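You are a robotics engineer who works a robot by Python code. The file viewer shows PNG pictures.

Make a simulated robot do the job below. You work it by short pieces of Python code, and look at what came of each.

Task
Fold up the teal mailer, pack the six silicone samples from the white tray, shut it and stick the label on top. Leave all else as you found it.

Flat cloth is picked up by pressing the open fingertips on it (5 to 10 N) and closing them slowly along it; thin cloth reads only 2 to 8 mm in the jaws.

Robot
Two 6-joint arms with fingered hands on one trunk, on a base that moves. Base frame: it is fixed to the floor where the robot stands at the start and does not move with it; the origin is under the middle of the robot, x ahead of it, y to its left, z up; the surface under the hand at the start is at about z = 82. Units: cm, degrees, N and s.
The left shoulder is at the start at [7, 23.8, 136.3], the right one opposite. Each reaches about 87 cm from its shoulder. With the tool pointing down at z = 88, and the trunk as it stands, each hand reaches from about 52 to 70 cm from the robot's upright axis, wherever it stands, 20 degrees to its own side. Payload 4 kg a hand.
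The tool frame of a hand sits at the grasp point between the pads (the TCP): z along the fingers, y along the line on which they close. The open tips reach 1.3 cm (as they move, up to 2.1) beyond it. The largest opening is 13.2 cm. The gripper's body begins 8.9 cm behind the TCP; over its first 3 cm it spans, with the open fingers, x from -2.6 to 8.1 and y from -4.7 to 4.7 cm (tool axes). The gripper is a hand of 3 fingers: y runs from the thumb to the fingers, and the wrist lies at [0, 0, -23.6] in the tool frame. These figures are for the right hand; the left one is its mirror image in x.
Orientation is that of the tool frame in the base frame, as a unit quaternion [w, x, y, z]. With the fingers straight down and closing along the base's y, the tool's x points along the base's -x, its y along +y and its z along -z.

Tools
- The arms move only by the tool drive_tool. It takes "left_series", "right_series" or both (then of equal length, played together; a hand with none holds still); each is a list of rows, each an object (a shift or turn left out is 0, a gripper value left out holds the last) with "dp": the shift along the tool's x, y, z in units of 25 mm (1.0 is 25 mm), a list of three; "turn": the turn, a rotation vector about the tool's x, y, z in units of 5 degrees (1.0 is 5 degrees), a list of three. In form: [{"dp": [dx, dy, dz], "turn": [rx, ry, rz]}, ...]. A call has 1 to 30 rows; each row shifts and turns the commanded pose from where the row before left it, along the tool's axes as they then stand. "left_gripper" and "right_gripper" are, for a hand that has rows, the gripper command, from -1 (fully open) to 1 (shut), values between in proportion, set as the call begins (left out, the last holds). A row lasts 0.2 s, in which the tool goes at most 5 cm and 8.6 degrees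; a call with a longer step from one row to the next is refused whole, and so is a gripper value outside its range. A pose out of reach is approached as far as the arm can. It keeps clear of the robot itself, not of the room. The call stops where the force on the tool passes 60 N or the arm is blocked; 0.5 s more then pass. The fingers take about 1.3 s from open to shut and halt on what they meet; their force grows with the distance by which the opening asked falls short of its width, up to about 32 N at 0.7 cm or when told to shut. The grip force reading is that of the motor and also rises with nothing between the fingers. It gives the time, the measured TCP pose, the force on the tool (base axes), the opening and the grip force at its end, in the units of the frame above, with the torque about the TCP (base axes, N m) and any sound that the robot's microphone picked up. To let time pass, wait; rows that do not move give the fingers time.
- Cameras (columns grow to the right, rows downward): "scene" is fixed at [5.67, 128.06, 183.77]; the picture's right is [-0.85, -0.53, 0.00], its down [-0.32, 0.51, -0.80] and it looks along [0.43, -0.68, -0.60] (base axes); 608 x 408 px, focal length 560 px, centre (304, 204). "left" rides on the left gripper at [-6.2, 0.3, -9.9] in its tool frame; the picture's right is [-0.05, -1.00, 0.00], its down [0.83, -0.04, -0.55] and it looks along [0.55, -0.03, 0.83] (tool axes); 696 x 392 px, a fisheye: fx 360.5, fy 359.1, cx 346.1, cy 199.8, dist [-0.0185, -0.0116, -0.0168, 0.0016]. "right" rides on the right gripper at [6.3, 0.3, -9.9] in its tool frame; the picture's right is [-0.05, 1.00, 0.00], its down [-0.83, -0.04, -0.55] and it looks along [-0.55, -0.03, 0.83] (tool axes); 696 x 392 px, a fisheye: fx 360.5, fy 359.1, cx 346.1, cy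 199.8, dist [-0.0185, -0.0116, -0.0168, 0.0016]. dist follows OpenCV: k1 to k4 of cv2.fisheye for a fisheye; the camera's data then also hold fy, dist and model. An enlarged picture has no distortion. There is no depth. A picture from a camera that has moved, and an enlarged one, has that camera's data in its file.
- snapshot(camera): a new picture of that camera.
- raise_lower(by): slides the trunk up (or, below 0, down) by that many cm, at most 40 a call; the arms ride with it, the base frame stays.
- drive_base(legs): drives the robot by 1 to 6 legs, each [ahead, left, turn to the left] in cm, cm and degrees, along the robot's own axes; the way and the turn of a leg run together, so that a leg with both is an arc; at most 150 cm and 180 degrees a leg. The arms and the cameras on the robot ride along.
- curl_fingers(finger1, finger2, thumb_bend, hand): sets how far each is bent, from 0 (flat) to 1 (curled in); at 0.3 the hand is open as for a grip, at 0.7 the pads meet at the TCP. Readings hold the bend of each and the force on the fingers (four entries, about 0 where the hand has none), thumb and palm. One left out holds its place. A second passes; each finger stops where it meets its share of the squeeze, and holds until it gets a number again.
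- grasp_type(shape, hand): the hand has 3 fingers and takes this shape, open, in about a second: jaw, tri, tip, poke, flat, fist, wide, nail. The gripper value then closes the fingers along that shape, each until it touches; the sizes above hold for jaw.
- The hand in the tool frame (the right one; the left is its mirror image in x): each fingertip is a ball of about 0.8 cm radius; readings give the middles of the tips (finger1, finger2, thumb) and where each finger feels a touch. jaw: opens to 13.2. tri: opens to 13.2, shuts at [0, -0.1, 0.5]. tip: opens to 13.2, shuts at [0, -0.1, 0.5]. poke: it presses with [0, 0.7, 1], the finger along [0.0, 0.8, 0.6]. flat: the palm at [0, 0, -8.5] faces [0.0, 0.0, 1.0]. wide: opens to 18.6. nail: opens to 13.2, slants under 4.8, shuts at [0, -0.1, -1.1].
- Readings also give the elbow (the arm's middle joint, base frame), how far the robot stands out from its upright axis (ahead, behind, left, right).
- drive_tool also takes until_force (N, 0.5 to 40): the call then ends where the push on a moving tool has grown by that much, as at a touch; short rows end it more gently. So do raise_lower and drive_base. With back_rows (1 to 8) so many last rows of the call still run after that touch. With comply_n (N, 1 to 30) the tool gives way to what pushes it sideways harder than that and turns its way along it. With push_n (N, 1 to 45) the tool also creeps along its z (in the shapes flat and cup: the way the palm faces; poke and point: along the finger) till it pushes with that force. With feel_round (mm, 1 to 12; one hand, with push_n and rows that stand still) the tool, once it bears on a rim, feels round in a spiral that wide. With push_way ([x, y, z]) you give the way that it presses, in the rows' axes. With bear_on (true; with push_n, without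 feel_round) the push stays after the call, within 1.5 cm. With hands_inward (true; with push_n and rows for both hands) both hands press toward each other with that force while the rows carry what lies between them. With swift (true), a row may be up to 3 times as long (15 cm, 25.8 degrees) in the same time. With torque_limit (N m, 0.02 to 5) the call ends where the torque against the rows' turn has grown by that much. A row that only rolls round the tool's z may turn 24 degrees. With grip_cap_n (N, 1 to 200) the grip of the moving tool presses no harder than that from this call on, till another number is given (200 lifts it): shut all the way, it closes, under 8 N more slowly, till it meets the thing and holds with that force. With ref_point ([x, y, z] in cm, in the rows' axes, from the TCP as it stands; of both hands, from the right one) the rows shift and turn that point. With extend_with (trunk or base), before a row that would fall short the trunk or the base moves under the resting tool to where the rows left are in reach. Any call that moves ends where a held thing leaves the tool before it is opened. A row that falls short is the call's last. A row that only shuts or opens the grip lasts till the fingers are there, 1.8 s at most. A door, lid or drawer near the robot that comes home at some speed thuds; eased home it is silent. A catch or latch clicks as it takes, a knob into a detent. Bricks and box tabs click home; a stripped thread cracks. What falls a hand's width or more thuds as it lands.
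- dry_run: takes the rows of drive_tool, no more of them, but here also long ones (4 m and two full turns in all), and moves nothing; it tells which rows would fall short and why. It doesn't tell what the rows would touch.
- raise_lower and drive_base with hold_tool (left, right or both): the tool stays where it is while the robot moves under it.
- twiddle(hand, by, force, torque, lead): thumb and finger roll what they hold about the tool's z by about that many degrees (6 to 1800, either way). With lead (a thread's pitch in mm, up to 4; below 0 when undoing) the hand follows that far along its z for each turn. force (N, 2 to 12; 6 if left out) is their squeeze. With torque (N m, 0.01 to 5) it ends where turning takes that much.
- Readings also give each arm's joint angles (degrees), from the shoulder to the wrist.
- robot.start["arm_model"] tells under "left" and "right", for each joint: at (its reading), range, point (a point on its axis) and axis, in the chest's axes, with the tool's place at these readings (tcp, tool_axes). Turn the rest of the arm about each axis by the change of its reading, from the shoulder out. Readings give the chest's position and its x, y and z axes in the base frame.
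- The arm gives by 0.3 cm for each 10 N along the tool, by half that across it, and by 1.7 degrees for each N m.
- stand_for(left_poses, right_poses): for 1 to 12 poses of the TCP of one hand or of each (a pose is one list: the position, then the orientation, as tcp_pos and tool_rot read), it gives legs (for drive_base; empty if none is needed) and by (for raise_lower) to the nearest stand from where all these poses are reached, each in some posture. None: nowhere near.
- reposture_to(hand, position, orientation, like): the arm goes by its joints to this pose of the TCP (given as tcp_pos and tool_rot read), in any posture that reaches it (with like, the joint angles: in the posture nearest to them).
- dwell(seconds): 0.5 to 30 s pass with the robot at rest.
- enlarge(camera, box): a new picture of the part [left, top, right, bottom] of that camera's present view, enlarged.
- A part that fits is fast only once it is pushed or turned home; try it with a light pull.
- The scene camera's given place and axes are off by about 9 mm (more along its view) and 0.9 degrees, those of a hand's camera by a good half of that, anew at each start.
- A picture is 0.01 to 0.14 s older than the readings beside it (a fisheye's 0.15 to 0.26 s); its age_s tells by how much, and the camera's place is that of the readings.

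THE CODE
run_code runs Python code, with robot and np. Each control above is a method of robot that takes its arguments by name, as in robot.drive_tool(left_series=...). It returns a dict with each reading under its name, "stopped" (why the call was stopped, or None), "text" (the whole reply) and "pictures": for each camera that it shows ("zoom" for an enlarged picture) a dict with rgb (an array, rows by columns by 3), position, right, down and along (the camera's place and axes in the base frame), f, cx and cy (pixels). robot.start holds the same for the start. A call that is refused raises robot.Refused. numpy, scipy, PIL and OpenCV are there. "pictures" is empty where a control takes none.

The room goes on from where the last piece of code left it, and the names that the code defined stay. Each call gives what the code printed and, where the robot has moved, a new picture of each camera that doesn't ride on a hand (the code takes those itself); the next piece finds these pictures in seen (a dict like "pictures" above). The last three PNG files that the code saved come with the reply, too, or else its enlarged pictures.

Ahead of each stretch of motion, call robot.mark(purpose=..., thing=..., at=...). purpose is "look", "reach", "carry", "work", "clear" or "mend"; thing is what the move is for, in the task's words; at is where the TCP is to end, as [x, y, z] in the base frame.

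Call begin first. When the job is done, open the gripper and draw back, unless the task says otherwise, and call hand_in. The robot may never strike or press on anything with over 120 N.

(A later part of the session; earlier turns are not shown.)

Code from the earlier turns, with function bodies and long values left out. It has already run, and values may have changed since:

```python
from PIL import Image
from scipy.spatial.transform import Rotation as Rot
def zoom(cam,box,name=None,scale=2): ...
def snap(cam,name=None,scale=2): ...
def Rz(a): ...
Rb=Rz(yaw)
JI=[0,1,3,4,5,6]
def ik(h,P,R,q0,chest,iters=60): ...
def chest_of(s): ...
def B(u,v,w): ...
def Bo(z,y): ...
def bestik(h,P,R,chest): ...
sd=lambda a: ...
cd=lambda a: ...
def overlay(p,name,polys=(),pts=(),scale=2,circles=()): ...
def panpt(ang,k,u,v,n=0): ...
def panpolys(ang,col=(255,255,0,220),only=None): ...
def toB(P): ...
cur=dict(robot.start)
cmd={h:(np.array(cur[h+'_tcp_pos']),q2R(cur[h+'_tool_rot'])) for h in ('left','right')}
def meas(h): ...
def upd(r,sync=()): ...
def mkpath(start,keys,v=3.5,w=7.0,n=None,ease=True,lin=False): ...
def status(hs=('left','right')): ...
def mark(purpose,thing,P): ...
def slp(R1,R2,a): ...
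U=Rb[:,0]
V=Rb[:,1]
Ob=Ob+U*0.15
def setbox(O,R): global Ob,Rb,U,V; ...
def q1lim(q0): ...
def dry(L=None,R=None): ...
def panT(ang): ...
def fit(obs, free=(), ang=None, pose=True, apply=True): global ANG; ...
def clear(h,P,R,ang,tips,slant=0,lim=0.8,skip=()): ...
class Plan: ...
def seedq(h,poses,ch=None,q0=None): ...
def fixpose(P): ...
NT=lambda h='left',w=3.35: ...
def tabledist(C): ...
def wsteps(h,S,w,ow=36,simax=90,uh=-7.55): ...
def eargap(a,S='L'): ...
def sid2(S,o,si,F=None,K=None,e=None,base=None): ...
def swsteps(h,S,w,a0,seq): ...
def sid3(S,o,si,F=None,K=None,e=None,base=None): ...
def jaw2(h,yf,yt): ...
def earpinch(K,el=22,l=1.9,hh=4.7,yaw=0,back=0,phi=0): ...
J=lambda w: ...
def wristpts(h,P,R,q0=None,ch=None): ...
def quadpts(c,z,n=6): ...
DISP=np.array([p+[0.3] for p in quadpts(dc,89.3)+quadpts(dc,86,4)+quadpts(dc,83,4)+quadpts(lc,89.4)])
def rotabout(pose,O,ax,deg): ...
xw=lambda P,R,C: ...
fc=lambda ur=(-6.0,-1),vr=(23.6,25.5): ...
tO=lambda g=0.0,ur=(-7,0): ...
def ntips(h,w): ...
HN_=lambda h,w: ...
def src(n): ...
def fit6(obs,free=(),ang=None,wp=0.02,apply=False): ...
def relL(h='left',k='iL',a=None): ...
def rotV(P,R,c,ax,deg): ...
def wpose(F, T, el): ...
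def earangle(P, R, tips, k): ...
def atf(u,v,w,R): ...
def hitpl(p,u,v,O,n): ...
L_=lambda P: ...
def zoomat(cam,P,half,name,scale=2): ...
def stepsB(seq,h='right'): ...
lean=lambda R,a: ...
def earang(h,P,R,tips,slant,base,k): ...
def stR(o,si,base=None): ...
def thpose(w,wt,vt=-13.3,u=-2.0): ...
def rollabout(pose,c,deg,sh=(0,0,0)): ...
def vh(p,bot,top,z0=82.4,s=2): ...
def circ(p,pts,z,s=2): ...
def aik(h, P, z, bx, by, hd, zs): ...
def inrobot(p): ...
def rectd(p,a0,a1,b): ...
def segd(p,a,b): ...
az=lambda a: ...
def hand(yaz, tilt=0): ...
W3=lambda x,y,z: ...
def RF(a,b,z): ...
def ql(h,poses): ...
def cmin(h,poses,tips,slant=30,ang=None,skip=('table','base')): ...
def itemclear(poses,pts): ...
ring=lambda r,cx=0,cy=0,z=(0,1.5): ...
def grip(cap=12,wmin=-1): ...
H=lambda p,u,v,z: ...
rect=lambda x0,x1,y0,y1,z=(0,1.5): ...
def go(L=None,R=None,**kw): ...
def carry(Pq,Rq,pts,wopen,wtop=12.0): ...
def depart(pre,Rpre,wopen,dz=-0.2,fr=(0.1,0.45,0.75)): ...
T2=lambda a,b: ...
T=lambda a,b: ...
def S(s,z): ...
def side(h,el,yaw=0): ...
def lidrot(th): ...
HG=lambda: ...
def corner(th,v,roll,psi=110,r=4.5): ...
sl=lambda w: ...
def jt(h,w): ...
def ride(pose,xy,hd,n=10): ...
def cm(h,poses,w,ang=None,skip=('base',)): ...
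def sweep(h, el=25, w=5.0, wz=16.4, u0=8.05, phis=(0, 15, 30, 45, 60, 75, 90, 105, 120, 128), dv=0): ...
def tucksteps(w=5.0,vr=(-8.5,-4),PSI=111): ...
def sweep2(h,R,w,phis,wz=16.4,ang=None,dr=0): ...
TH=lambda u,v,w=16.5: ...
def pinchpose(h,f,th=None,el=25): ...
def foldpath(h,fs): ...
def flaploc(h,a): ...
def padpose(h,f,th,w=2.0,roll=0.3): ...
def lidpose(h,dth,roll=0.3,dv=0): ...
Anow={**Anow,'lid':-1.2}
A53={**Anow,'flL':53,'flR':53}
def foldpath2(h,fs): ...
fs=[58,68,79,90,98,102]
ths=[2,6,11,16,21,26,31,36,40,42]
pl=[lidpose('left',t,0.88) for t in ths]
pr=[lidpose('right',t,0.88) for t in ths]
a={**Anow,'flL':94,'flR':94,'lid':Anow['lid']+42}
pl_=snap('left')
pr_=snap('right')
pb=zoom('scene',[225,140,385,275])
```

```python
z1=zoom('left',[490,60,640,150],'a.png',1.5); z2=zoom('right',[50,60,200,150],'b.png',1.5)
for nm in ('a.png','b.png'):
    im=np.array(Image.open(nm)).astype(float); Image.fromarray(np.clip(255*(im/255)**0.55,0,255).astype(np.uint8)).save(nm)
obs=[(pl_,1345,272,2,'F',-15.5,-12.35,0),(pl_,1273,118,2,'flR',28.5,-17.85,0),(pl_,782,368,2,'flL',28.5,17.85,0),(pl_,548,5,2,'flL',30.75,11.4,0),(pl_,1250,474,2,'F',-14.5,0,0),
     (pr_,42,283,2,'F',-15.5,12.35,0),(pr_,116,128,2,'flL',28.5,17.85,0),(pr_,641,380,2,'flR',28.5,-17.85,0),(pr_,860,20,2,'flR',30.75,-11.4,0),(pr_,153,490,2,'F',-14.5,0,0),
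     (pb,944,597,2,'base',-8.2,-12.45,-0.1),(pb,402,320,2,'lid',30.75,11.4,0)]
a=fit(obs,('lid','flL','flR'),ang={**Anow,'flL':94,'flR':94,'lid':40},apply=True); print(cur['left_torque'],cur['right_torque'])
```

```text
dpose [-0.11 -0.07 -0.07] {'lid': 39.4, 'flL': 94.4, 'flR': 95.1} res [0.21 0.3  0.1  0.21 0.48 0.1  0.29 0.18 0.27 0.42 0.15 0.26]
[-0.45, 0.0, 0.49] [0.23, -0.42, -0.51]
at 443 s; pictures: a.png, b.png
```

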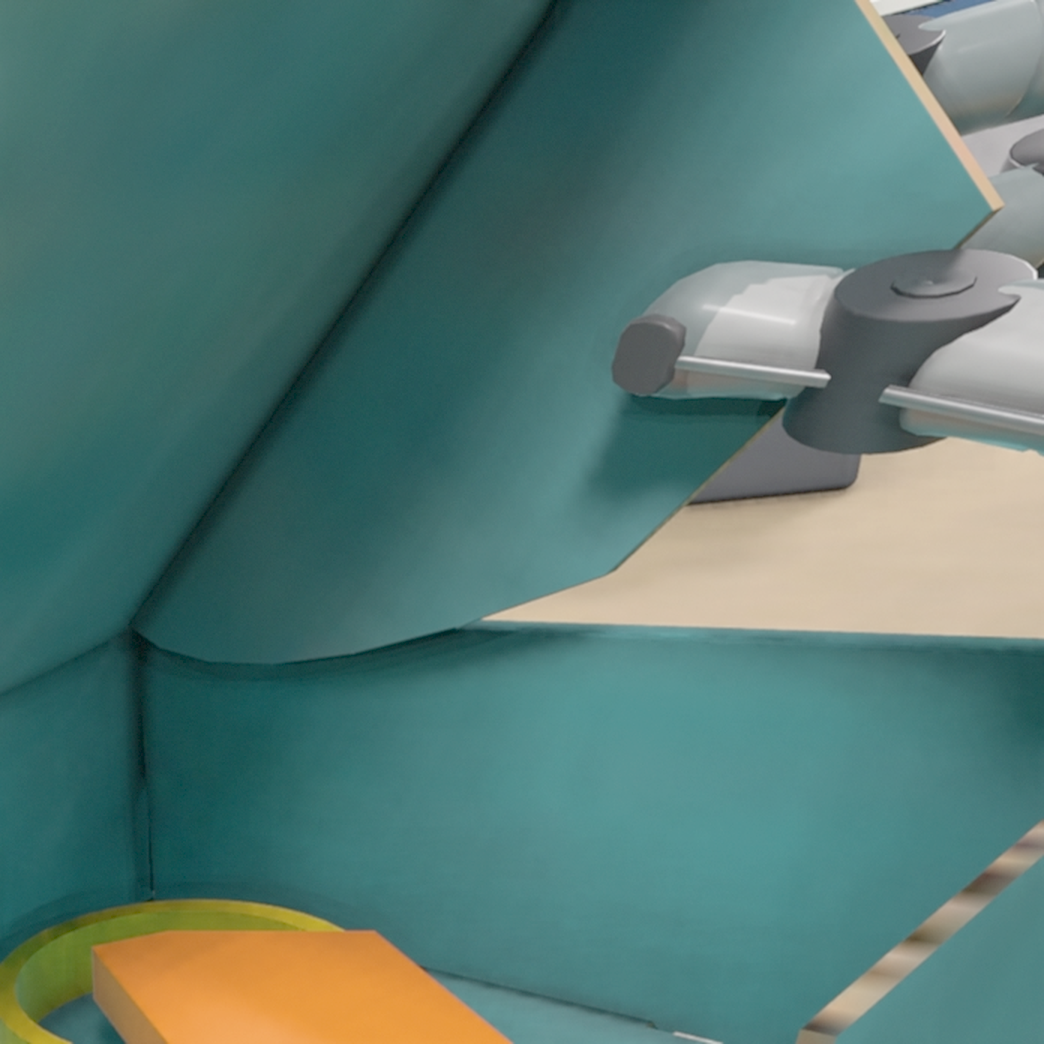

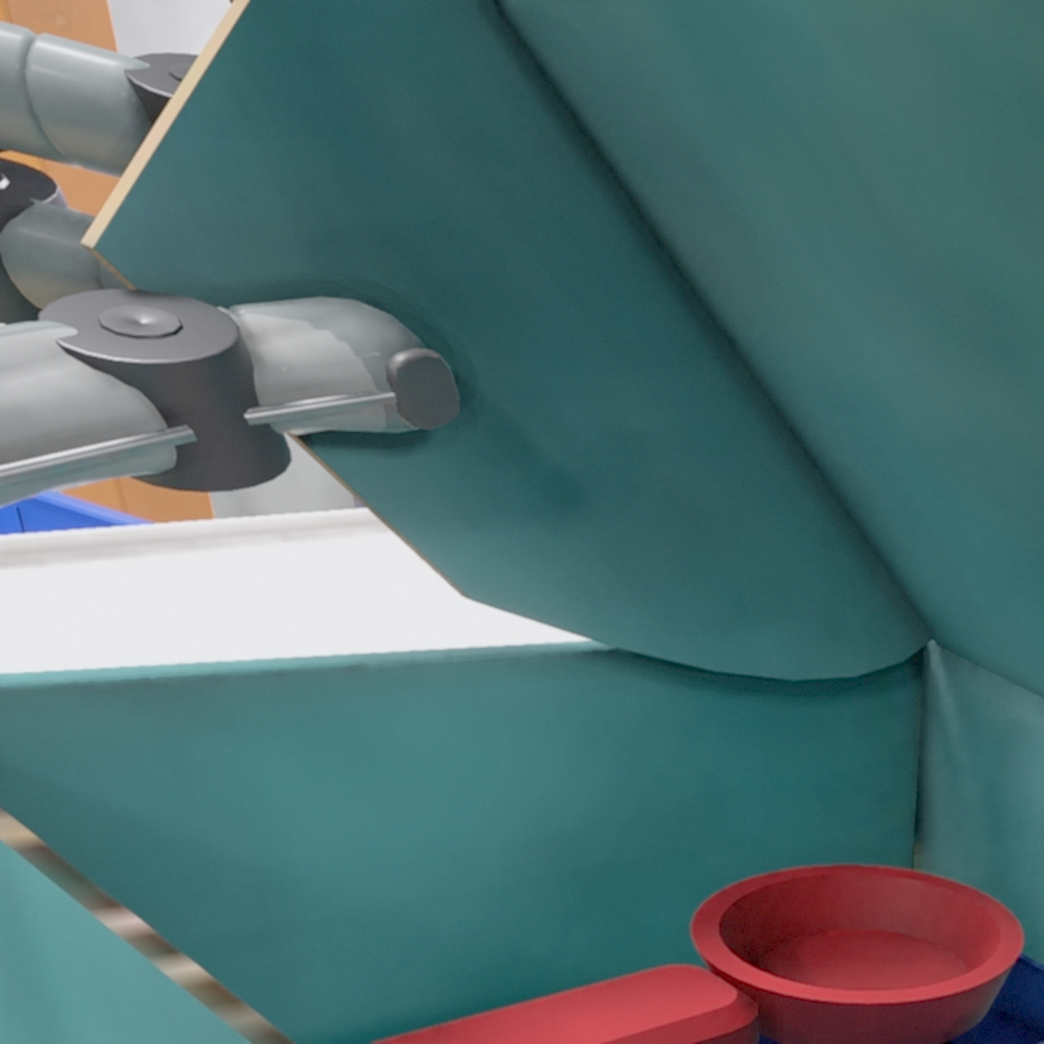

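```python
Anow={**Anow,'lid':39.5,'flL':88,'flR':88}
def cdir(T): return Rb@np.array([-cd(T),0,-sd(T)])
def tsteps(seq,w=9.0,vr=(-9.0,-7.5)):
    st=[]; seed=[]
    for th,ps,r in seq:
        a={**Anow,'lid':th,'tuck':ps}; T=th+ps; c=cdir(T)
        fn=(lambda c: lambda P,R,C: [6*max(0.45-c@R[:,1],0),6*max(c@R[:,2]-0.55,0)])(c)
        st.append(dict(lab='%d/%d'%(th,ps),ang=a,tips=jt('right',w),slant=sl(w),con=[('th','tuck',-1,(31.5+r-0.35,31.5+r+0.35),vr,0)],m=1.0,slip=1.0,fn=fn,allow=[('th','F',0.1)]))
        Tp=np.interp(T,[40,180],[90,160]); cc=Rb.T@cdir(Tp); R=Bo(0.87*np.array([0,1.,0])+0.5*cc,0.87*cc-0.5*np.array([0,1.,0]))
        seed.append((panpt(a,'tuck',31.5+r,-8.3,-0.9)-R@np.array(jt('right',w)[2]),R))
    return st,seed
seq=[(39.5,p,np.interp(p,[0,75],[5.5,4.9])) for p in (0,15,30,45,60,75)]+[(44,88,4.7),(50,100,4.5),(57,109,4.3),(63,111,4.2),(68,110,4.1),(72,106,4.0)]
st,seed=tsteps(seq)
q0=bestik('right',*seed[0],chest_of(cur))[0]; print(q0)
pT=Plan('right',st,extra=DISP).solve(seedq('right',seed,None,q0),80); pT.show(lim=1.1)
for (th,ps,r),(P,R) in zip(seq,pT.poses): print((R.T@cdir(th+ps)).round(2),end=' ')
```

```text
[-12.19  20.2    0.   112.09  79.28 -87.99 101.39]
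0 39/0 P [ -4.1 -11.8  19.8] z [ 0.21  0.89 -0.41] y [ 0.17 -0.45 -0.88] q [-20.  23. 113.  85. -71.  86.] uv [36.6 -9. ] v0.0 {'tuck': ('thtip', -0.0), 'flR': ('f2tip', 1.0)}
1 39/15 P [ -4.7 -11.8  19. ] z [ 0.22  0.88 -0.41] y [ 0.24 -0.46 -0.86] q [-22.  23. 114.  85. -69.  80.] uv [36.5 -9. ] v0.0 {'tuck': ('thtip', -0.0)}
2 39/30 P [ -5.1 -11.9  18.1] z [ 0.25  0.88 -0.41] y [ 0.3  -0.47 -0.83] q [-23.  23. 113.  85. -67.  74.] uv [36.4 -9. ] v0.0 {'tuck': ('thtip', -0.0)}
3 39/45 P [ -5.2 -11.9  17. ] z [ 0.27  0.87 -0.4 ] y [ 0.36 -0.48 -0.8 ] q [-24.  22. 112.  86. -65.  67.] uv [36.3 -9. ] v0.0 {'tuck': ('thtip', 0.0)}
4 39/60 P [ -4.9 -12.   16. ] z [ 0.31  0.87 -0.39] y [ 0.42 -0.49 -0.76] q [-25.  21. 110.  86. -63.  60.] uv [36.2 -9. ] v0.0 {'tuck': ('thtip', 0.0)}
5 39/75 P [ -4.4 -12.   15. ] z [ 0.34  0.86 -0.37] y [ 0.48 -0.5  -0.72] q [-25.  20. 107.  87. -61.  53.] uv [36.1 -9. ] v0.0 {'tuck': ('thtip', -0.0)}
6 44/88 P [ -4.5 -12.1  13.1] z [ 0.38  0.85 -0.36] y [ 0.52 -0.52 -0.68] q [-26.  18. 104.  89. -59.  44.] uv [35.9 -9. ] v0.0 {'tuck': ('thtip', -0.0), 'oR': ('f2tip', 1.0), 'sR': ('f2tip', 1.0)}
7 50/100 P [ -4.5 -12.2  11.1] z [ 0.42  0.84 -0.34] y [ 0.55 -0.53 -0.64] q [-26.  16.  99.  92. -58.  35.] uv [35.8 -9. ] v0.0 {'tuck': ('thtip', -0.0), 'oR': ('f2tip', 1.0)}
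8 57/109 P [ -4.4 -12.2   9.1] z [ 0.44  0.84 -0.31] y [ 0.59 -0.53 -0.61] q [-25.  14.  94.  95. -57.  26.] uv [35.7 -9. ] v0.0 {'tuck': ('thtip', 0.0), 'oR': ('f2tip', 1.0)}
9 63/111 P [ -4.5 -12.2   7.7] z [ 0.46  0.84 -0.28] y [ 0.62 -0.54 -0.58] q [-24.  13.  89.  99. -58.  18.] uv [35.6 -9. ] v0.0 {'tuck': ('thtip', -0.0), 'oR': ('f2tip', 1.0)}
10 68/110 P [ -4.7 -12.2   6.6] z [ 0.48  0.84 -0.26] y [ 0.64 -0.54 -0.55] q [-23.  13.  85. 101. -58.  12.] uv [35.5 -9. ] v0.0 {'F': ('thtip', 1.0), 'tuck': ('thtip', 0.0), 'oR': ('f2tip', 1.1)}
11 72/106 P [ -4.9 -12.2   5.9] z [ 0.49  0.84 -0.25] y [ 0.66 -0.54 -0.52] q [-23.  12.  83. 104. -58.   6.] uv [35.3 -9. ] v0.0 {'F': ('thtip', 0.1), 'tuck': ('thtip', 0.0), 'table': ('f2DIP', 1.0)}
cost 0.77 viol 0.02 path 14 cm 41 deg
[-0.9   0.43  0.1 ] [-0.8   0.56  0.21] [-0.68  0.67  0.3 ] [-0.53  0.76  0.37] [-0.37  0.82  0.44] [-0.19  0.85  0.48] [0.04 0.85 0.52] [0.28 0.8  0.53] [0.48 0.72 0.51] [0.55 0.67 0.49] [0.57 0.66 0.49] [0.54 0.68 0.5 ]
at 443 s; pictures: none, as the robot has not moved
```

```python
for x in st: x['mg']={'oR':1.3,'sR':1.3,'flR':1.3,'table':1.0}
pT=Plan('right',st,extra=DISP).solve(pT.Q,40); pT.show(lim=1.0,every=3)
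def transit(h,start,end,mid,w,ang,n=16,m=1.5,q0=None,m0=(0.0,0.2,0.6),m1=(0.6,0.2),**kw):
    seed=mkpath(start,list(mid)+[end],n=n-1,ease=False); seed=[start]+seed
    st=[dict(ang=ang,tips=jt(h,w[i] if np.ndim(w) else w),slant=sl(w[i] if np.ndim(w) else w),m=m) for i in range(n)]
    for i,mm in enumerate(m0): st[i]['m']=mm
    for i,mm in enumerate(m1): st[n-len(m1)+i]['m']=mm
    st[0]['pose']=(*start,5,1); st[-1]['pose']=(*end,5,1)
    return Plan(h,st,**kw).solve(seedq(h,seed,None,q0),80)
Pc,Rc=cmd['right']; Rrel=(Pc-0.9*V-0.2*U+[0,0,0.3],Rc)
Pt,Rt=pT.poses[0]; pre=(Pt-0.7*cdir(39.5),Rt)
mid=[(Rrel[0]-5.5*Rc[:,2],Rc),(B(-9,-19.5,16),slp(Rc,Rt,0.4)),(B(-5,-18.5,21.5),slp(Rc,Rt,0.9))]
pX=transit('right',Rrel,pre,mid,9.0,Anow,n=18,extra=DISP,wpos=0.12); pX.show(lim=1.5)
```

```text
0 39/0 P [ -4.1 -11.9  19.9] z [ 0.2   0.87 -0.44] y [ 0.16 -0.47 -0.87] q [-20.  24. 115.  83. -71.  88.] uv [36.6 -9. ] v0.0 {'tuck': ('thtip', -0.0)}
3 39/45 P [ -5.1 -12.   17.1] z [ 0.28  0.87 -0.41] y [ 0.38 -0.49 -0.79] q [-24.  22. 112.  85. -65.  67.] uv [36.3 -9. ] v0.0 {'tuck': ('thtip', -0.0)}
6 44/88 P [ -4.5 -12.2  13.2] z [ 0.4   0.84 -0.37] y [ 0.52 -0.54 -0.66] q [-27.  18. 105.  88. -58.  45.] uv [35.9 -9. ] v0.0 {'tuck': ('thtip', -0.0)}
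9 63/111 P [ -4.6 -12.3   7.8] z [ 0.48  0.82 -0.3 ] y [ 0.6  -0.56 -0.57] q [-25.  13.  91.  97. -56.  19.] uv [35.6 -9. ] v0.0 {'tuck': ('thtip', -0.0)}
11 72/106 P [ -5.  -12.3   5.8] z [ 0.51  0.82 -0.26] y [ 0.64 -0.56 -0.52] q [-24.  12.  84. 103. -57.   7.] uv [35.3 -9. ] v0.0 {'F': ('thtip', 0.1), 'tuck': ('thtip', 0.0), 'table': ('f2DIP', 1.0)}
cost 0.81 viol 0.03 path 14 cm 42 deg
0  P [ -2.9 -11.6  12.9] z [0.85 0.52 0.11] y [ 0.46 -0.82  0.34] q [-31.   0.  86. 138. -51. -77.] uv [] v0.0 {}
1  P [ -3.9 -13.   13.2] z [0.85 0.52 0.1 ] y [ 0.47 -0.83  0.29] q [-33.   2.  88. 140. -50. -74.] uv [] v0.0 {}
2  P [ -4.8 -14.2  13.7] z [0.85 0.52 0.08] y [ 0.49 -0.84  0.24] q [-35.   4.  90. 141. -49. -70.] uv [] v0.0 {}
3  P [ -5.6 -15.4  14.3] z [0.85 0.52 0.05] y [ 0.51 -0.84  0.18] q [-38.   7.  94. 141. -47. -64.] uv [] v0.0 {}
4  P [ -6.3 -16.4  15. ] z [0.84 0.54 0.01] y [ 0.54 -0.84  0.11] q [-41.  10.  99. 141. -43. -56.] uv [] v0.0 {}
5  P [ -6.7 -17.3  15.9] z [ 0.82  0.56 -0.05] y [ 0.57 -0.82  0.02] q [-43.  14. 104. 138. -39. -47.] uv [] v0.0 {}
6  P [ -7.  -17.9  16.8] z [ 0.8   0.59 -0.11] y [ 0.59 -0.81 -0.06] q [-45.  19. 109. 135. -35. -36.] uv [] v0.0 {}
7  P [ -7.2 -18.4  17.6] z [ 0.76  0.62 -0.17] y [ 0.6  -0.78 -0.16] q [-46.  24. 113. 131. -31. -23.] uv [] v0.0 {}
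8  P [ -7.2 -18.7  18.5] z [ 0.72  0.65 -0.23] y [ 0.61 -0.76 -0.25] q [-47.  30. 116. 127. -29.  -9.] uv [] v0.0 {}
9  P [ -7.1 -18.9  19.2] z [ 0.67  0.68 -0.28] y [ 0.6  -0.73 -0.34] q [-47.  36. 119. 122. -27.   5.] uv [] v0.0 {}
10  P [ -7. -19.  20.] z [ 0.62  0.71 -0.32] y [ 0.57 -0.69 -0.44] q [-47.  41. 121. 118. -26.  19.] uv [] v0.0 {}
11  P [ -6.8 -18.9  20.7] z [ 0.56  0.74 -0.36] y [ 0.54 -0.66 -0.52] q [-46.  46. 123. 114. -27.  32.] uv [] v0.0 {}
12  P [ -6.5 -18.6  21.3] z [ 0.51  0.77 -0.39] y [ 0.49 -0.63 -0.6 ] q [-43.  49. 123. 110. -30.  45.] uv [] v0.0 {}
13  P [ -6.1 -18.1  21.7] z [ 0.45  0.8  -0.4 ] y [ 0.44 -0.59 -0.68] q [-40.  49. 123. 107. -35.  55.] uv [] v0.0 {}
14  P [ -5.6 -17.3  21.9] z [ 0.39  0.82 -0.41] y [ 0.38 -0.55 -0.74] q [-35.  46. 122. 102. -42.  65.] uv [] v0.0 {}
15  P [ -5.  -16.   21.7] z [ 0.33  0.84 -0.42] y [ 0.32 -0.52 -0.79] q [-30.  40. 120.  97. -51.  75.] uv [] v0.0 {}
16  P [ -4.3 -14.2  21.2] z [ 0.27  0.86 -0.43] y [ 0.24 -0.49 -0.84] q [-24.  32. 118.  90. -62.  83.] uv [] v0.0 {'tuck': ('thtip', 0.6)}
17  P [ -3.6 -11.9  20.3] z [ 0.2   0.87 -0.44] y [ 0.16 -0.47 -0.87] q [-19.  24. 115.  83. -72.  89.] uv [] v0.0 {'tuck': ('thtip', 0.7), 'flR': ('f2tip', 1.3)}
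cost 2.59 viol 0.00 path 21 cm 100 deg
at 443 s; pictures: none, as the robot has not moved
```

```python
Pl,Rl=cmd['left']; sax=lidrot(39.5)@np.array([0,0,1.]); Q=Rot.from_rotvec(np.radians(6)*sax).as_matrix()
cpt=Pl+Rl@np.array([0,0,0.3]); Lrel=(cpt+Q@(Pl-cpt)+0.85*V-0.25*U+[0,0,0.15],Q@Rl)
pl=mkpath((Pl,Rl),[Lrel],n=3); pr=mkpath(cmd['right'],[Rrel],n=3)
print(ql('left',pl).round(0)[-1],(Rb.T@Lrel[1]).T.round(2)); assert dry(L=pl,R=pr)
mark('work','lid flaps',Rrel[0])
r=go(L=pl,R=pr,lg=1,rg=1,grip_cap_n=5)
print(cur['left_torque'],cur['right_torque'],cur['left_fingertips'])
pl_=snap('left'); pl_=snap('left'); overlay(pl_,'l.png',panpolys(Anow,only=['lid','flL','flR','F','oL','tuck']))
```

```text
left q range [-31.  -2.  83. 139. -52. -81.] [-31.  -1.  84. 144. -51. -78.] max jump [1. 1. 1. 4. 1. 2.] err 0.01 q1 margin 4.6
[-31.  -2.  83. 144. -52. -81.   0.   5.] [[ 0.25  0.2  -0.95]
 [ 0.39  0.88  0.29]
 [ 0.89 -0.44  0.14]]
t 444.5 stopped: None
left B [-3.17 11.75 12.77] err [-0.21  0.07  0.05] 0.59 F [-0.8  2.3  1.6] w 0.0 ff [4.5, 2.8, 0.0, 0.1, 4.6, 0.0] q [-31.9  -2.5  83.6 144.5 -52.6 -81.6]
right B [ -2.74 -11.55  12.9 ] err [0.13 0.07 0.02] 0.76 F [ 1.02 -3.32  1.  ] w 0.0 ff [5.8, 3.6, 0.1, 0.0, 5.9, 0.0] q [-31.2  -0.2  85.3 139.1 -51.6 -77.9]
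   | left_touch: [[-1.3, 0.86, 0.94], [1.02, 0.38, 0.78], [0.15, -0.14, 0.07]] | right_touch: [[1.45, 1.06, 1.11], [-1.02, 0.36, 1.0], [-0.22, -0.65, -0.36]] | left joints allow a turn about the tool's z of: [90.0, -250.0] | right joints allow a turn about the tool's z of: [250.0, -90.0]
[-0.03, 0.01, 0.05] [0.05, -0.1, -0.11] [[-1.18, 1.33, 0.71], [1.21, 0.91, 0.64], [0.04, -0.74, 0.34]]
at 444 s; pictures: scene, l.png
```

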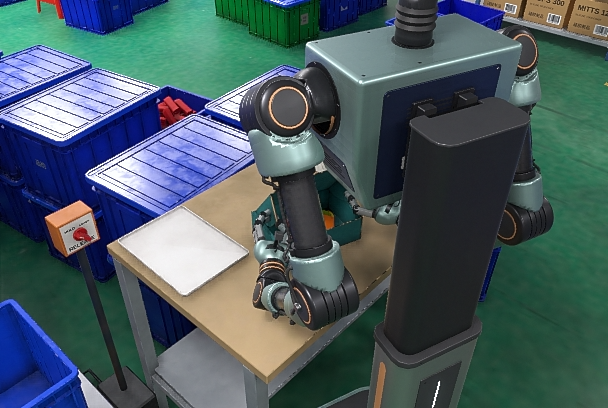

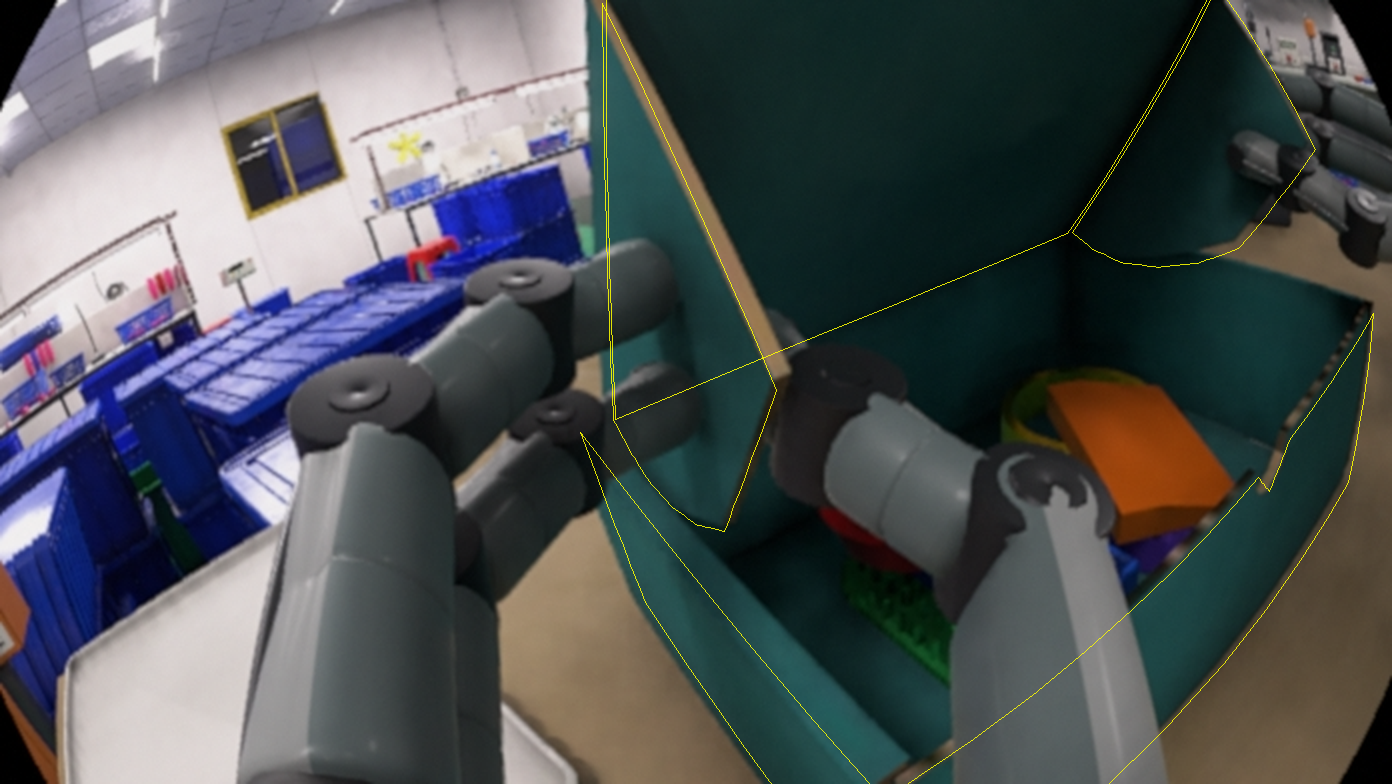

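```python
pr=mkpath(cmd['right'],pX.poses[1:],v=2.6,w=7.6,lin=True); pr[-1]=pre
ql('right',pr); cm('right',pr,9.0); assert dry(R=pr); print(len(pr))
mark('reach','lid tuck',pre[0])
r=go(R=pr,rg=1-9/6.6,grip_cap_n=200); status(['left'])
pl_=snap('left'); overlay(pl_,'l.png',panpolys(Anow,only=['lid','flL','flR','F','oL','tuck']))
pr_=snap('right'); pr_=snap('right'); overlay(pr_,'r.png',panpolys(Anow,only=['lid','F','oR','flR','flL','tuck']))
```

```text
right q range [-48.   2.  87.  83. -72. -75.] [-19.  49. 123. 141. -26.  89.] max jump [ 7.  9.  6.  7. 12. 15.] err 0.01 q1 margin 8.5
right clear {'tuck': (14, 'thtip', 0.58), 'flR': (15, 'f2tip', 1.31)}
16
t 448.1 stopped: None
right B [ -3.43 -11.83  20.33] err [0.13 0.08 0.01] 0.37 F [ 0.25  0.59 -1.1 ] w 9.08 ff [0.0, 0.1, 0.0, 0.0, 0.0, 0.0] q [-19.5  24.2 115.   84.  -71.1  88.3]
   | left_touch: [[-1.34, 0.25, 0.73], [0.98, -0.32, 0.56], [0.12, -0.48, 0.55]] | right joints allow a turn about the tool's z of: [80.0, -260.0]
t 448.1 stopped: None
left B [-3.13 11.67 12.7 ] err [-0.17 -0.   -0.02] 0.38 F [-1.02 -1.47  3.3 ] w 0.0 ff [4.8, 0.3, 0.0, 0.0, 6.8, 0.0] q [-31.9  -2.5  83.6 144.3 -52.6 -81.4]
   | left_touch: [[-1.34, 0.25, 0.73], [0.98, -0.32, 0.56], [0.12, -0.48, 0.55]] | right joints allow a turn about the tool's z of: [80.0, -260.0]
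at 448 s; pictures: scene, l.png, r.png
```

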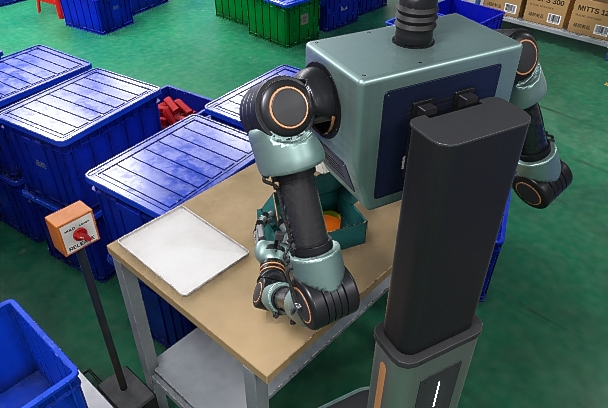

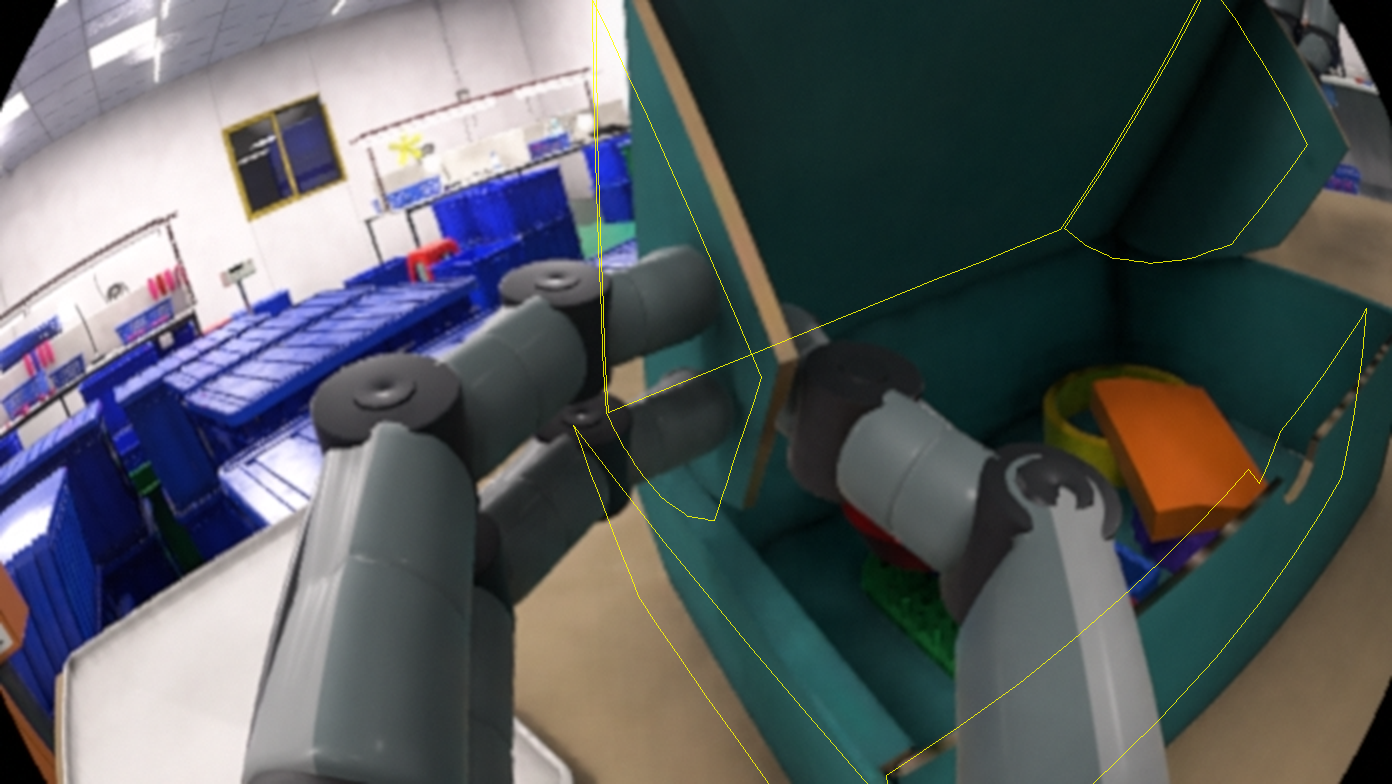

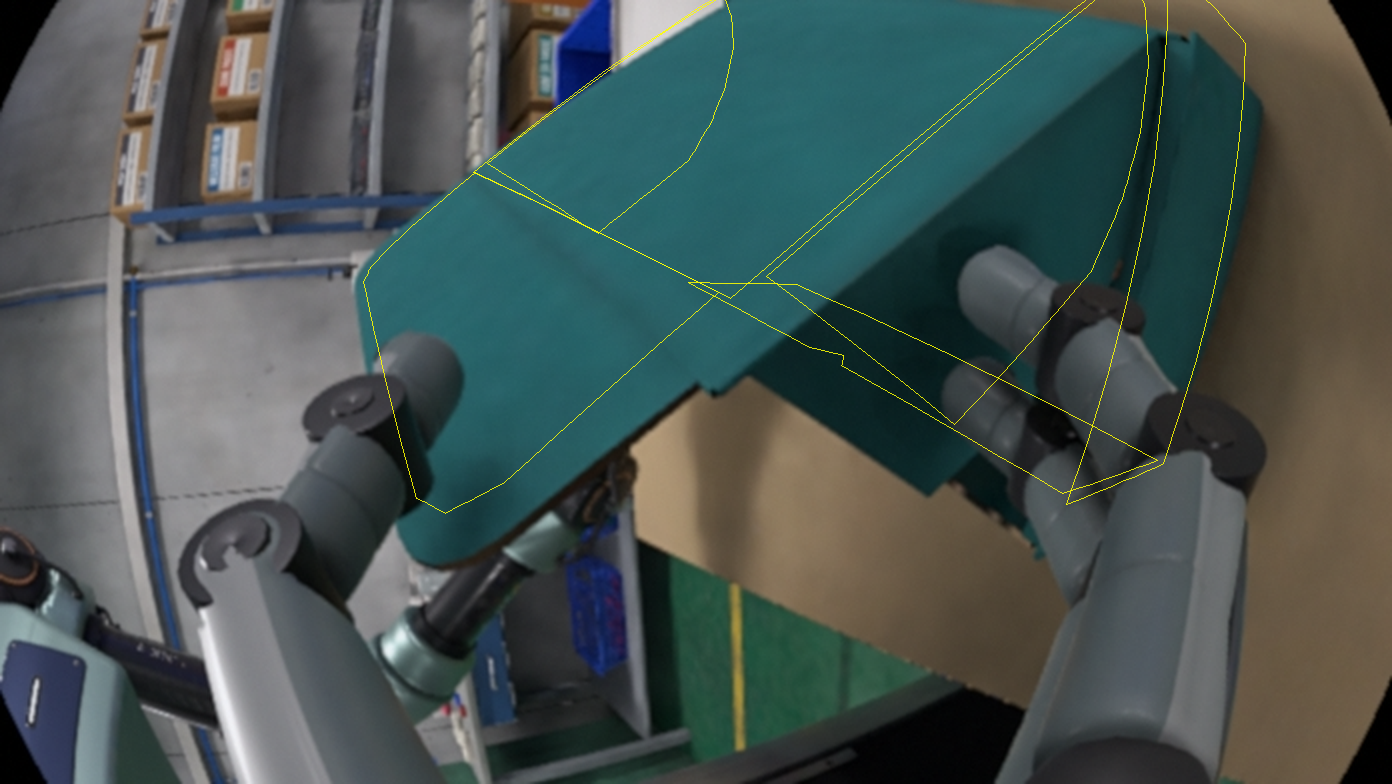

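```python
obs=[(pl_,1348,148,2,'flR',28.5,-17.85,0),(pl_,1280,245,2,'flR',22.4,-17.85,0),(pl_,1112,236,2,'lid',15.75,-11.3,0),(pl_,1293,500,2,'F',-14.5,0,0),(pl_,788,358,2,'flL',28.5,17.85,0),(pl_,749,506,2,'flL',22.4,17.85,0),
     (pr_,710,392,2,'lid',31.4,-11.45,0),(pr_,928,496,2,'flR',28.5,-17.85,0),(pr_,1160,35,2,'lid',15.75,-11.45,0),(pr_,1260,100,2,'base',8.2,-12.5,-0.1),(pr_,1196,35,2,'oR',8.2,-20.05,-0.1)]
c=meas('left')[0].copy(); c[2]=0; setbox(c+Rz(-6)@(Ob-c),Rz(-6)@Rb)
a=fit(obs,('lid','flL','flR'),ang=Anow,apply=True); print(Ob,np.degrees(np.arctan2(Rb[1,0],Rb[0,0])))
overlay(pl_,'l.png',panpolys(a,only=['lid','flL','flR','F','oL','tuck'])); overlay(pr_,'r.png',panpolys(a,only=['lid','F','oR','flR','tuck']))
z1=zoom('left',[530,60,680,160],'a.png',1.5)
im=np.array(Image.open('a.png')).astype(float); Image.fromarray(np.clip(255*(im/255)**0.55,0,255).astype(np.uint8)).save('a.png')
print(clear('right',*meas('right'),a,cur['right_fingertips'],20,2.0)); status()
```

```text
dpose [-0.03 -0.06  1.66] {'lid': 38.0, 'flL': 91.5, 'flR': 86.5} res [0.14 0.2  0.37 0.18 0.1  0.05 0.13 0.14 0.08 0.24 0.06]
[68.33 27.52 82.  ] -33.12187483409817
{'lid': ('f1tip', 1.36), 'tuck': ('thtip', 1.79), 'flR': ('f2tip', 1.02)}
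t 448.1 stopped: None
left B [-2.76 11.82 12.7 ] err [-0.17 -0.02 -0.02] 0.38 F [-0.9  -1.54  3.3 ] w 0.0 ff [4.8, 0.3, 0.0, 0.0, 6.8, 0.0] q [-31.9  -2.5  83.6 144.3 -52.6 -81.4]
right B [ -1.28 -11.64  20.33] err [0.12 0.09 0.01] 0.37 F [ 0.2   0.61 -1.1 ] w 9.08 ff [0.0, 0.1, 0.0, 0.0, 0.0, 0.0] q [-19.5  24.2 115.   84.  -71.1  88.3]
   | left_touch: [[-1.34, 0.25, 0.73], [0.98, -0.32, 0.56], [0.12, -0.48, 0.55]] | right joints allow a turn about the tool's z of: [80.0, -260.0]
at 448 s; pictures: l.png, r.png, a.png
```

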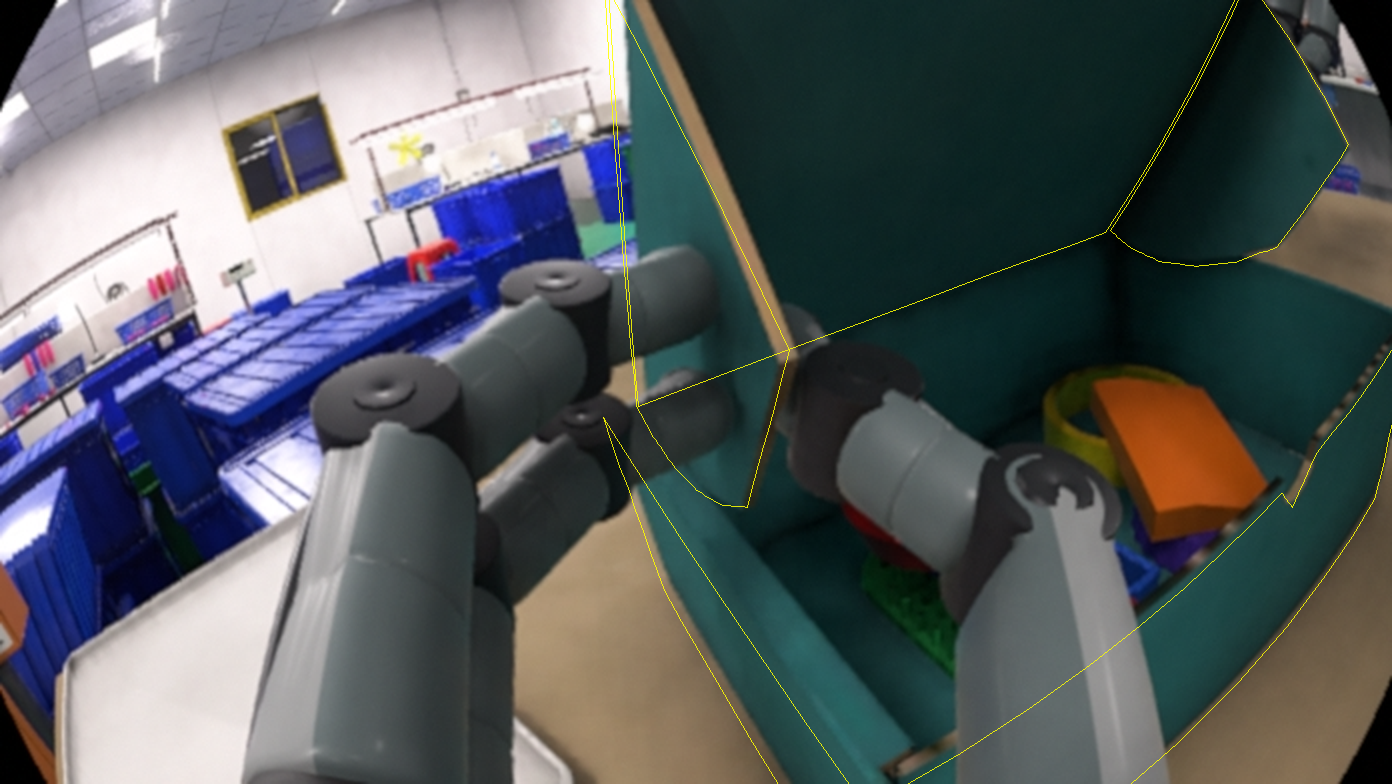

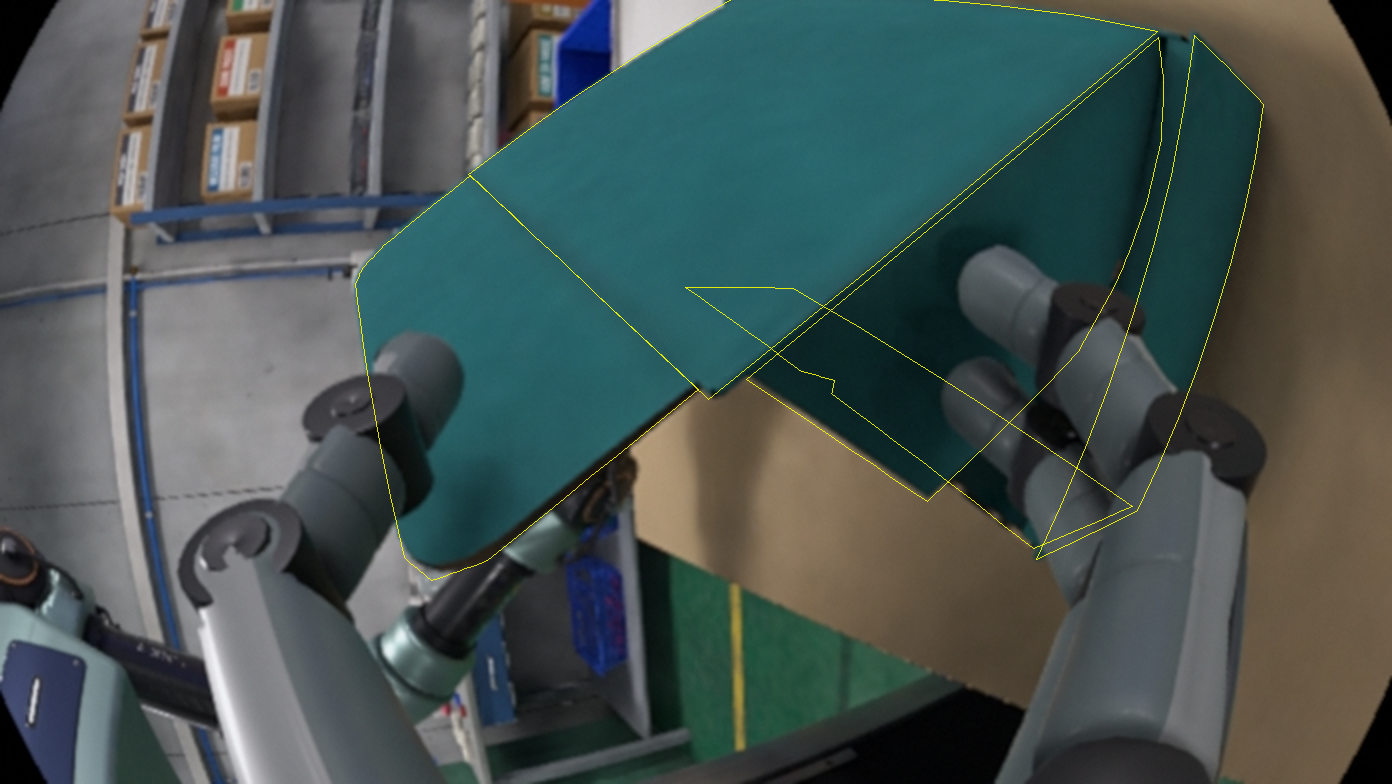

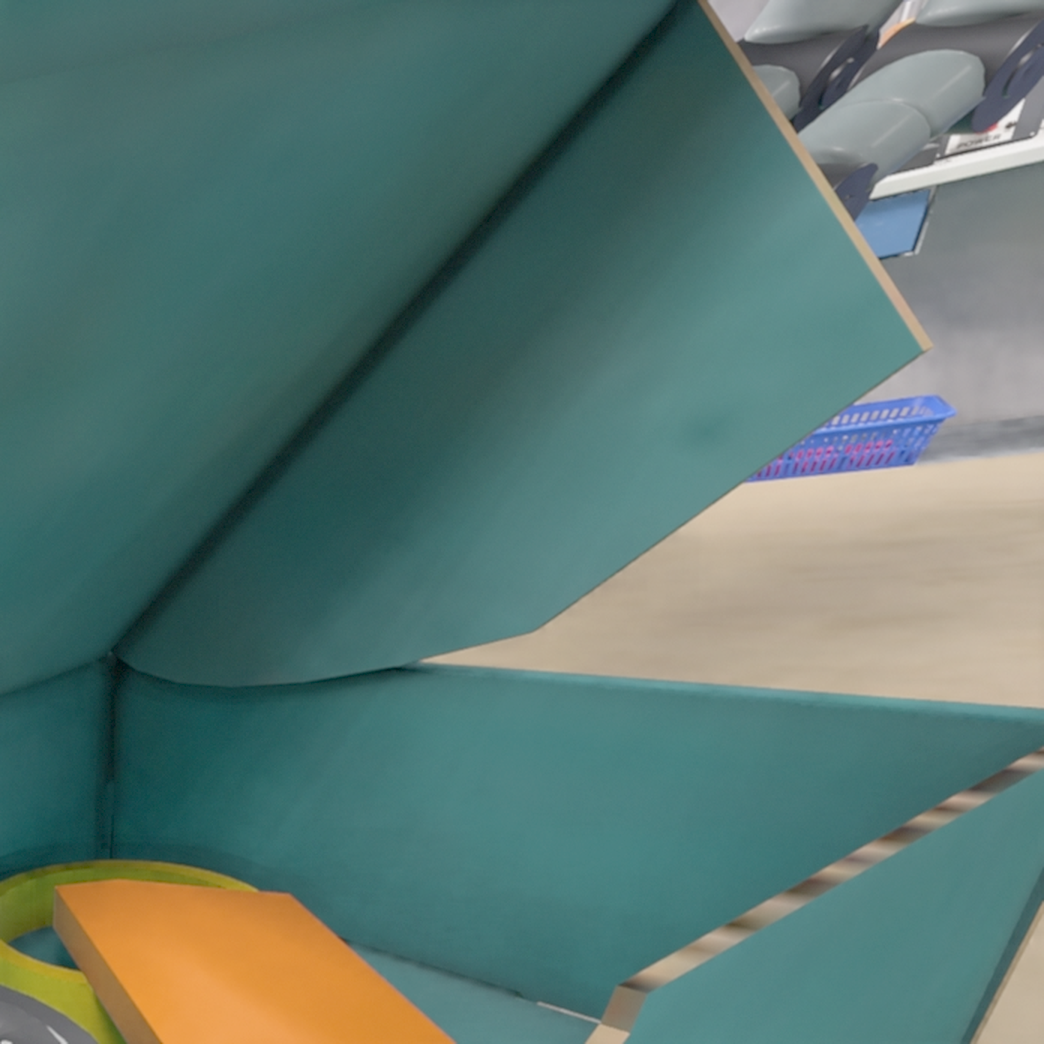

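```python
r=upd(robot.dwell(seconds=0.5)); print([l for l in r['text'].split('\n') if 'force' in l or 'torque' in l])
k=[k for k in r if 'mean' in k]; print({x:(Rb.T@np.array(r[x])).round(2) for x in k}, Rb.T@np.array(r['left_wrist_force']),Rb.T@np.array(r['left_torque']))
Anow={**Anow,'lid':38.0,'flL':90,'flR':87}
seq=[(38,p,np.interp(p,[0,75],[5.5,4.9])) for p in (0,15,30,45,60,75)]+[(43,88,4.7),(50,100,4.5),(57,109,4.3),(63,111,4.2),(68,110,4.1),(72,106,4.0)]
st,seed=tsteps(seq)
for x in st: x['mg']={'oR':1.3,'sR':1.3,'flR':1.3,'table':1.0}
st[0]['pose']=(cmd['right'][0],cmd['right'][1],0,0.3)
pT=Plan('right',st,extra=DISP).solve(pT.Q,80); pT.show(lim=1.0)
for (th,ps,r_),(P,R) in zip(seq,pT.poses): print((R.T@cdir(th+ps)).round(2),end=' ')
```

```text
['left_wrist_force: [-1.6, 0.2, 2.5]', 'left_mean force: [-1.72, -0.77, 2.88]', 'left_torque: [-0.07, 0.01, 0.01]', 'left_grasp_force: 5.3', 'left_finger forces: [4.9, 0.4, 0.1, 0.0, 6.7, 0.0]', 'right_wrist_force: [-0.4, 0.0, 0.3]', 'right_mean force: [0.0, -0.11, 0.12]', 'right_torque: [0.01, 0.05, 0.02]', 'right_grasp_force: 0.1', 'right_finger forces: [0.0, 0.0, 0.0, 0.1, 0.0, 0.0]']
{'left_mean force': array([-1.02, -1.58,  2.88]), 'right_mean force': array([ 0.06, -0.09,  0.12])} [-1.45 -0.71  2.5 ] [-0.06 -0.03  0.01]
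0 38/0 P [ -3.5 -11.9  20.2] z [ 0.13  0.88 -0.45] y [ 0.19 -0.47 -0.86] q [-23.  25. 118.  84. -70.  89.] uv [36.6 -9. ] v0.2 {'tuck': ('thtip', 0.0)}
1 38/15 P [ -4.1 -11.9  19.5] z [ 0.15  0.88 -0.45] y [ 0.26 -0.47 -0.84] q [-25.  25. 118.  83. -68.  83.] uv [36.5 -9. ] v0.0 {'tuck': ('thtip', -0.0)}
2 38/30 P [ -4.6 -11.9  18.5] z [ 0.16  0.88 -0.45] y [ 0.32 -0.48 -0.82] q [-26.  24. 117.  83. -67.  77.] uv [36.4 -9. ] v0.0 {'tuck': ('thtip', -0.0)}
3 38/45 P [ -4.7 -11.9  17.5] z [ 0.19  0.88 -0.44] y [ 0.38 -0.48 -0.79] q [-27.  23. 116.  83. -65.  71.] uv [36.3 -9. ] v0.0 {'tuck': ('thtip', -0.0)}
4 38/60 P [ -4.6 -12.   16.4] z [ 0.23  0.87 -0.43] y [ 0.43 -0.49 -0.76] q [-28.  22. 114.  83. -63.  65.] uv [36.2 -9. ] v0.0 {'tuck': ('thtip', 0.0)}
5 38/75 P [ -4.2 -12.1  15.4] z [ 0.27  0.86 -0.43] y [ 0.47 -0.5  -0.72] q [-29.  21. 113.  83. -60.  60.] uv [36.1 -9. ] v0.0 {'tuck': ('thtip', -0.0)}
6 43/88 P [ -4.4 -12.2  13.4] z [ 0.32  0.85 -0.42] y [ 0.5  -0.53 -0.68] q [-31.  19. 110.  84. -57.  52.] uv [35.9 -9. ] v0.0 {'tuck': ('thtip', -0.0)}
7 50/100 P [ -4.6 -12.3  11.1] z [ 0.37  0.83 -0.41] y [ 0.53 -0.55 -0.64] q [-31.  16. 106.  86. -54.  43.] uv [35.8 -9. ] v0.0 {'tuck': ('thtip', -0.0)}
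8 57/109 P [ -4.5 -12.3   9.2] z [ 0.41  0.83 -0.38] y [ 0.56 -0.56 -0.61] q [-31.  14. 101.  90. -52.  33.] uv [35.7 -9. ] v0.0 {'tuck': ('thtip', 0.0)}
9 63/111 P [ -4.6 -12.4   7.7] z [ 0.45  0.82 -0.34] y [ 0.59 -0.56 -0.58] q [-31.  13.  96.  95. -51.  23.] uv [35.6 -9. ] v0.0 {'tuck': ('thtip', -0.0)}
10 68/110 P [ -4.8 -12.4   6.6] z [ 0.48  0.82 -0.3 ] y [ 0.61 -0.56 -0.55] q [-30.  12.  92. 101. -51.  13.] uv [35.5 -9. ] v0.0 {'F': ('thtip', 1.0), 'tuck': ('thtip', 0.0)}
11 72/106 P [ -5.  -12.4   5.8] z [ 0.5   0.82 -0.27] y [ 0.64 -0.56 -0.53] q [-30.  11.  88. 106. -52.   5.] uv [35.3 -9. ] v0.0 {'F': ('thtip', 0.1), 'tuck': ('thtip', 0.0), 'table': ('f2DIP', 1.0)}
cost 1.03 viol 0.23 path 15 cm 43 deg
[-0.91  0.38  0.17] [-0.81  0.52  0.27] [-0.68  0.64  0.35] [-0.53  0.74  0.41] [-0.36  0.81  0.46] [-0.17  0.85  0.5 ] [0.08 0.85 0.53] [0.34 0.78 0.52] [0.53 0.69 0.49] [0.59 0.65 0.48] [0.6  0.63 0.49] [0.55 0.66 0.51]
at 449 s; pictures: scene
```

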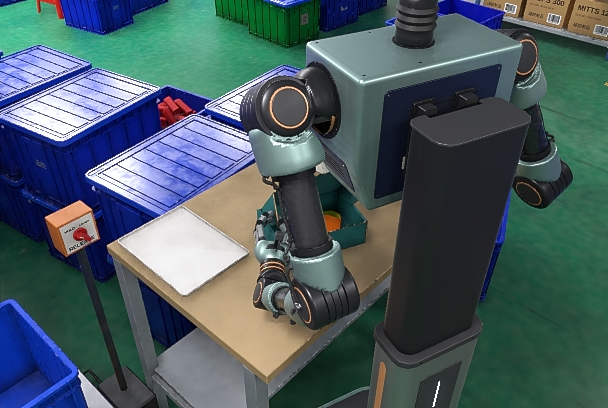

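```python
pre=(pT.poses[0][0]-0.6*cdir(38),pT.poses[0][1])
pr=mkpath(cmd['right'],[pre]+pT.poses[0:4],v=1.0,w=5)
ql('right',pr); print(len(pr)); cm('right',pr[:3],9.0)
mark('work','lid tuck',pr[-1][0])
r=go(R=pr); status(['left'])
a={**Anow,'tuck':41}
pl_=snap('left'); overlay(pl_,'l.png',panpolys(a,only=['lid','flL','flR','F','oL','tuck']))
pr_=snap('right'); pr_=snap('right'); overlay(pr_,'r.png',panpolys(a,only=['lid','F','oR','flR','tuck']))
```

```text
right q range [-27.  23. 116.  83. -71.  71.] [-20.  25. 118.  84. -65.  90.] max jump [2. 1. 1. 1. 1. 6.] err 0.01 q1 margin 30.2
7
right clear {'lid': (0, 'f1tip', 1.66), 'tuck': (2, 'thtip', -0.06), 'flR': (0, 'f2tip', 1.21)}
t 450.4 stopped: None
right B [ -4.68 -11.91  17.76] err [0.03 0.01 0.29] 1.11 F [-0.09 -0.78  7.5 ] w 9.16 ff [0.0, 0.0, 0.0, 0.1, 5.3, 0.0] q [-28.1  24.1 116.   85.2 -64.1  70.5]
   | left_touch: [[-1.29, 0.1, 0.65], -, [0.07, -0.54, 0.39]] | right_touch: [-, -, [-0.63, -5.45, 0.47]] | right joints allow a turn about the tool's z of: [100.0, -240.0]
t 450.4 stopped: None
left B [-2.73 11.83 12.59] err [-0.14 -0.   -0.13] 0.15 F [-0.54 -1.19  0.6 ] w 0.0 ff [4.8, 0.1, 0.0, 0.0, 6.9, 0.0] q [-31.8  -2.5  83.3 144.3 -52.6 -81.4]
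   | left_touch: [[-1.29, 0.1, 0.65], -, [0.07, -0.54, 0.39]] | right_touch: [-, -, [-0.63, -5.45, 0.47]] | right joints allow a turn about the tool's z of: [100.0, -240.0]
at 450 s; pictures: scene, l.png, r.png
```

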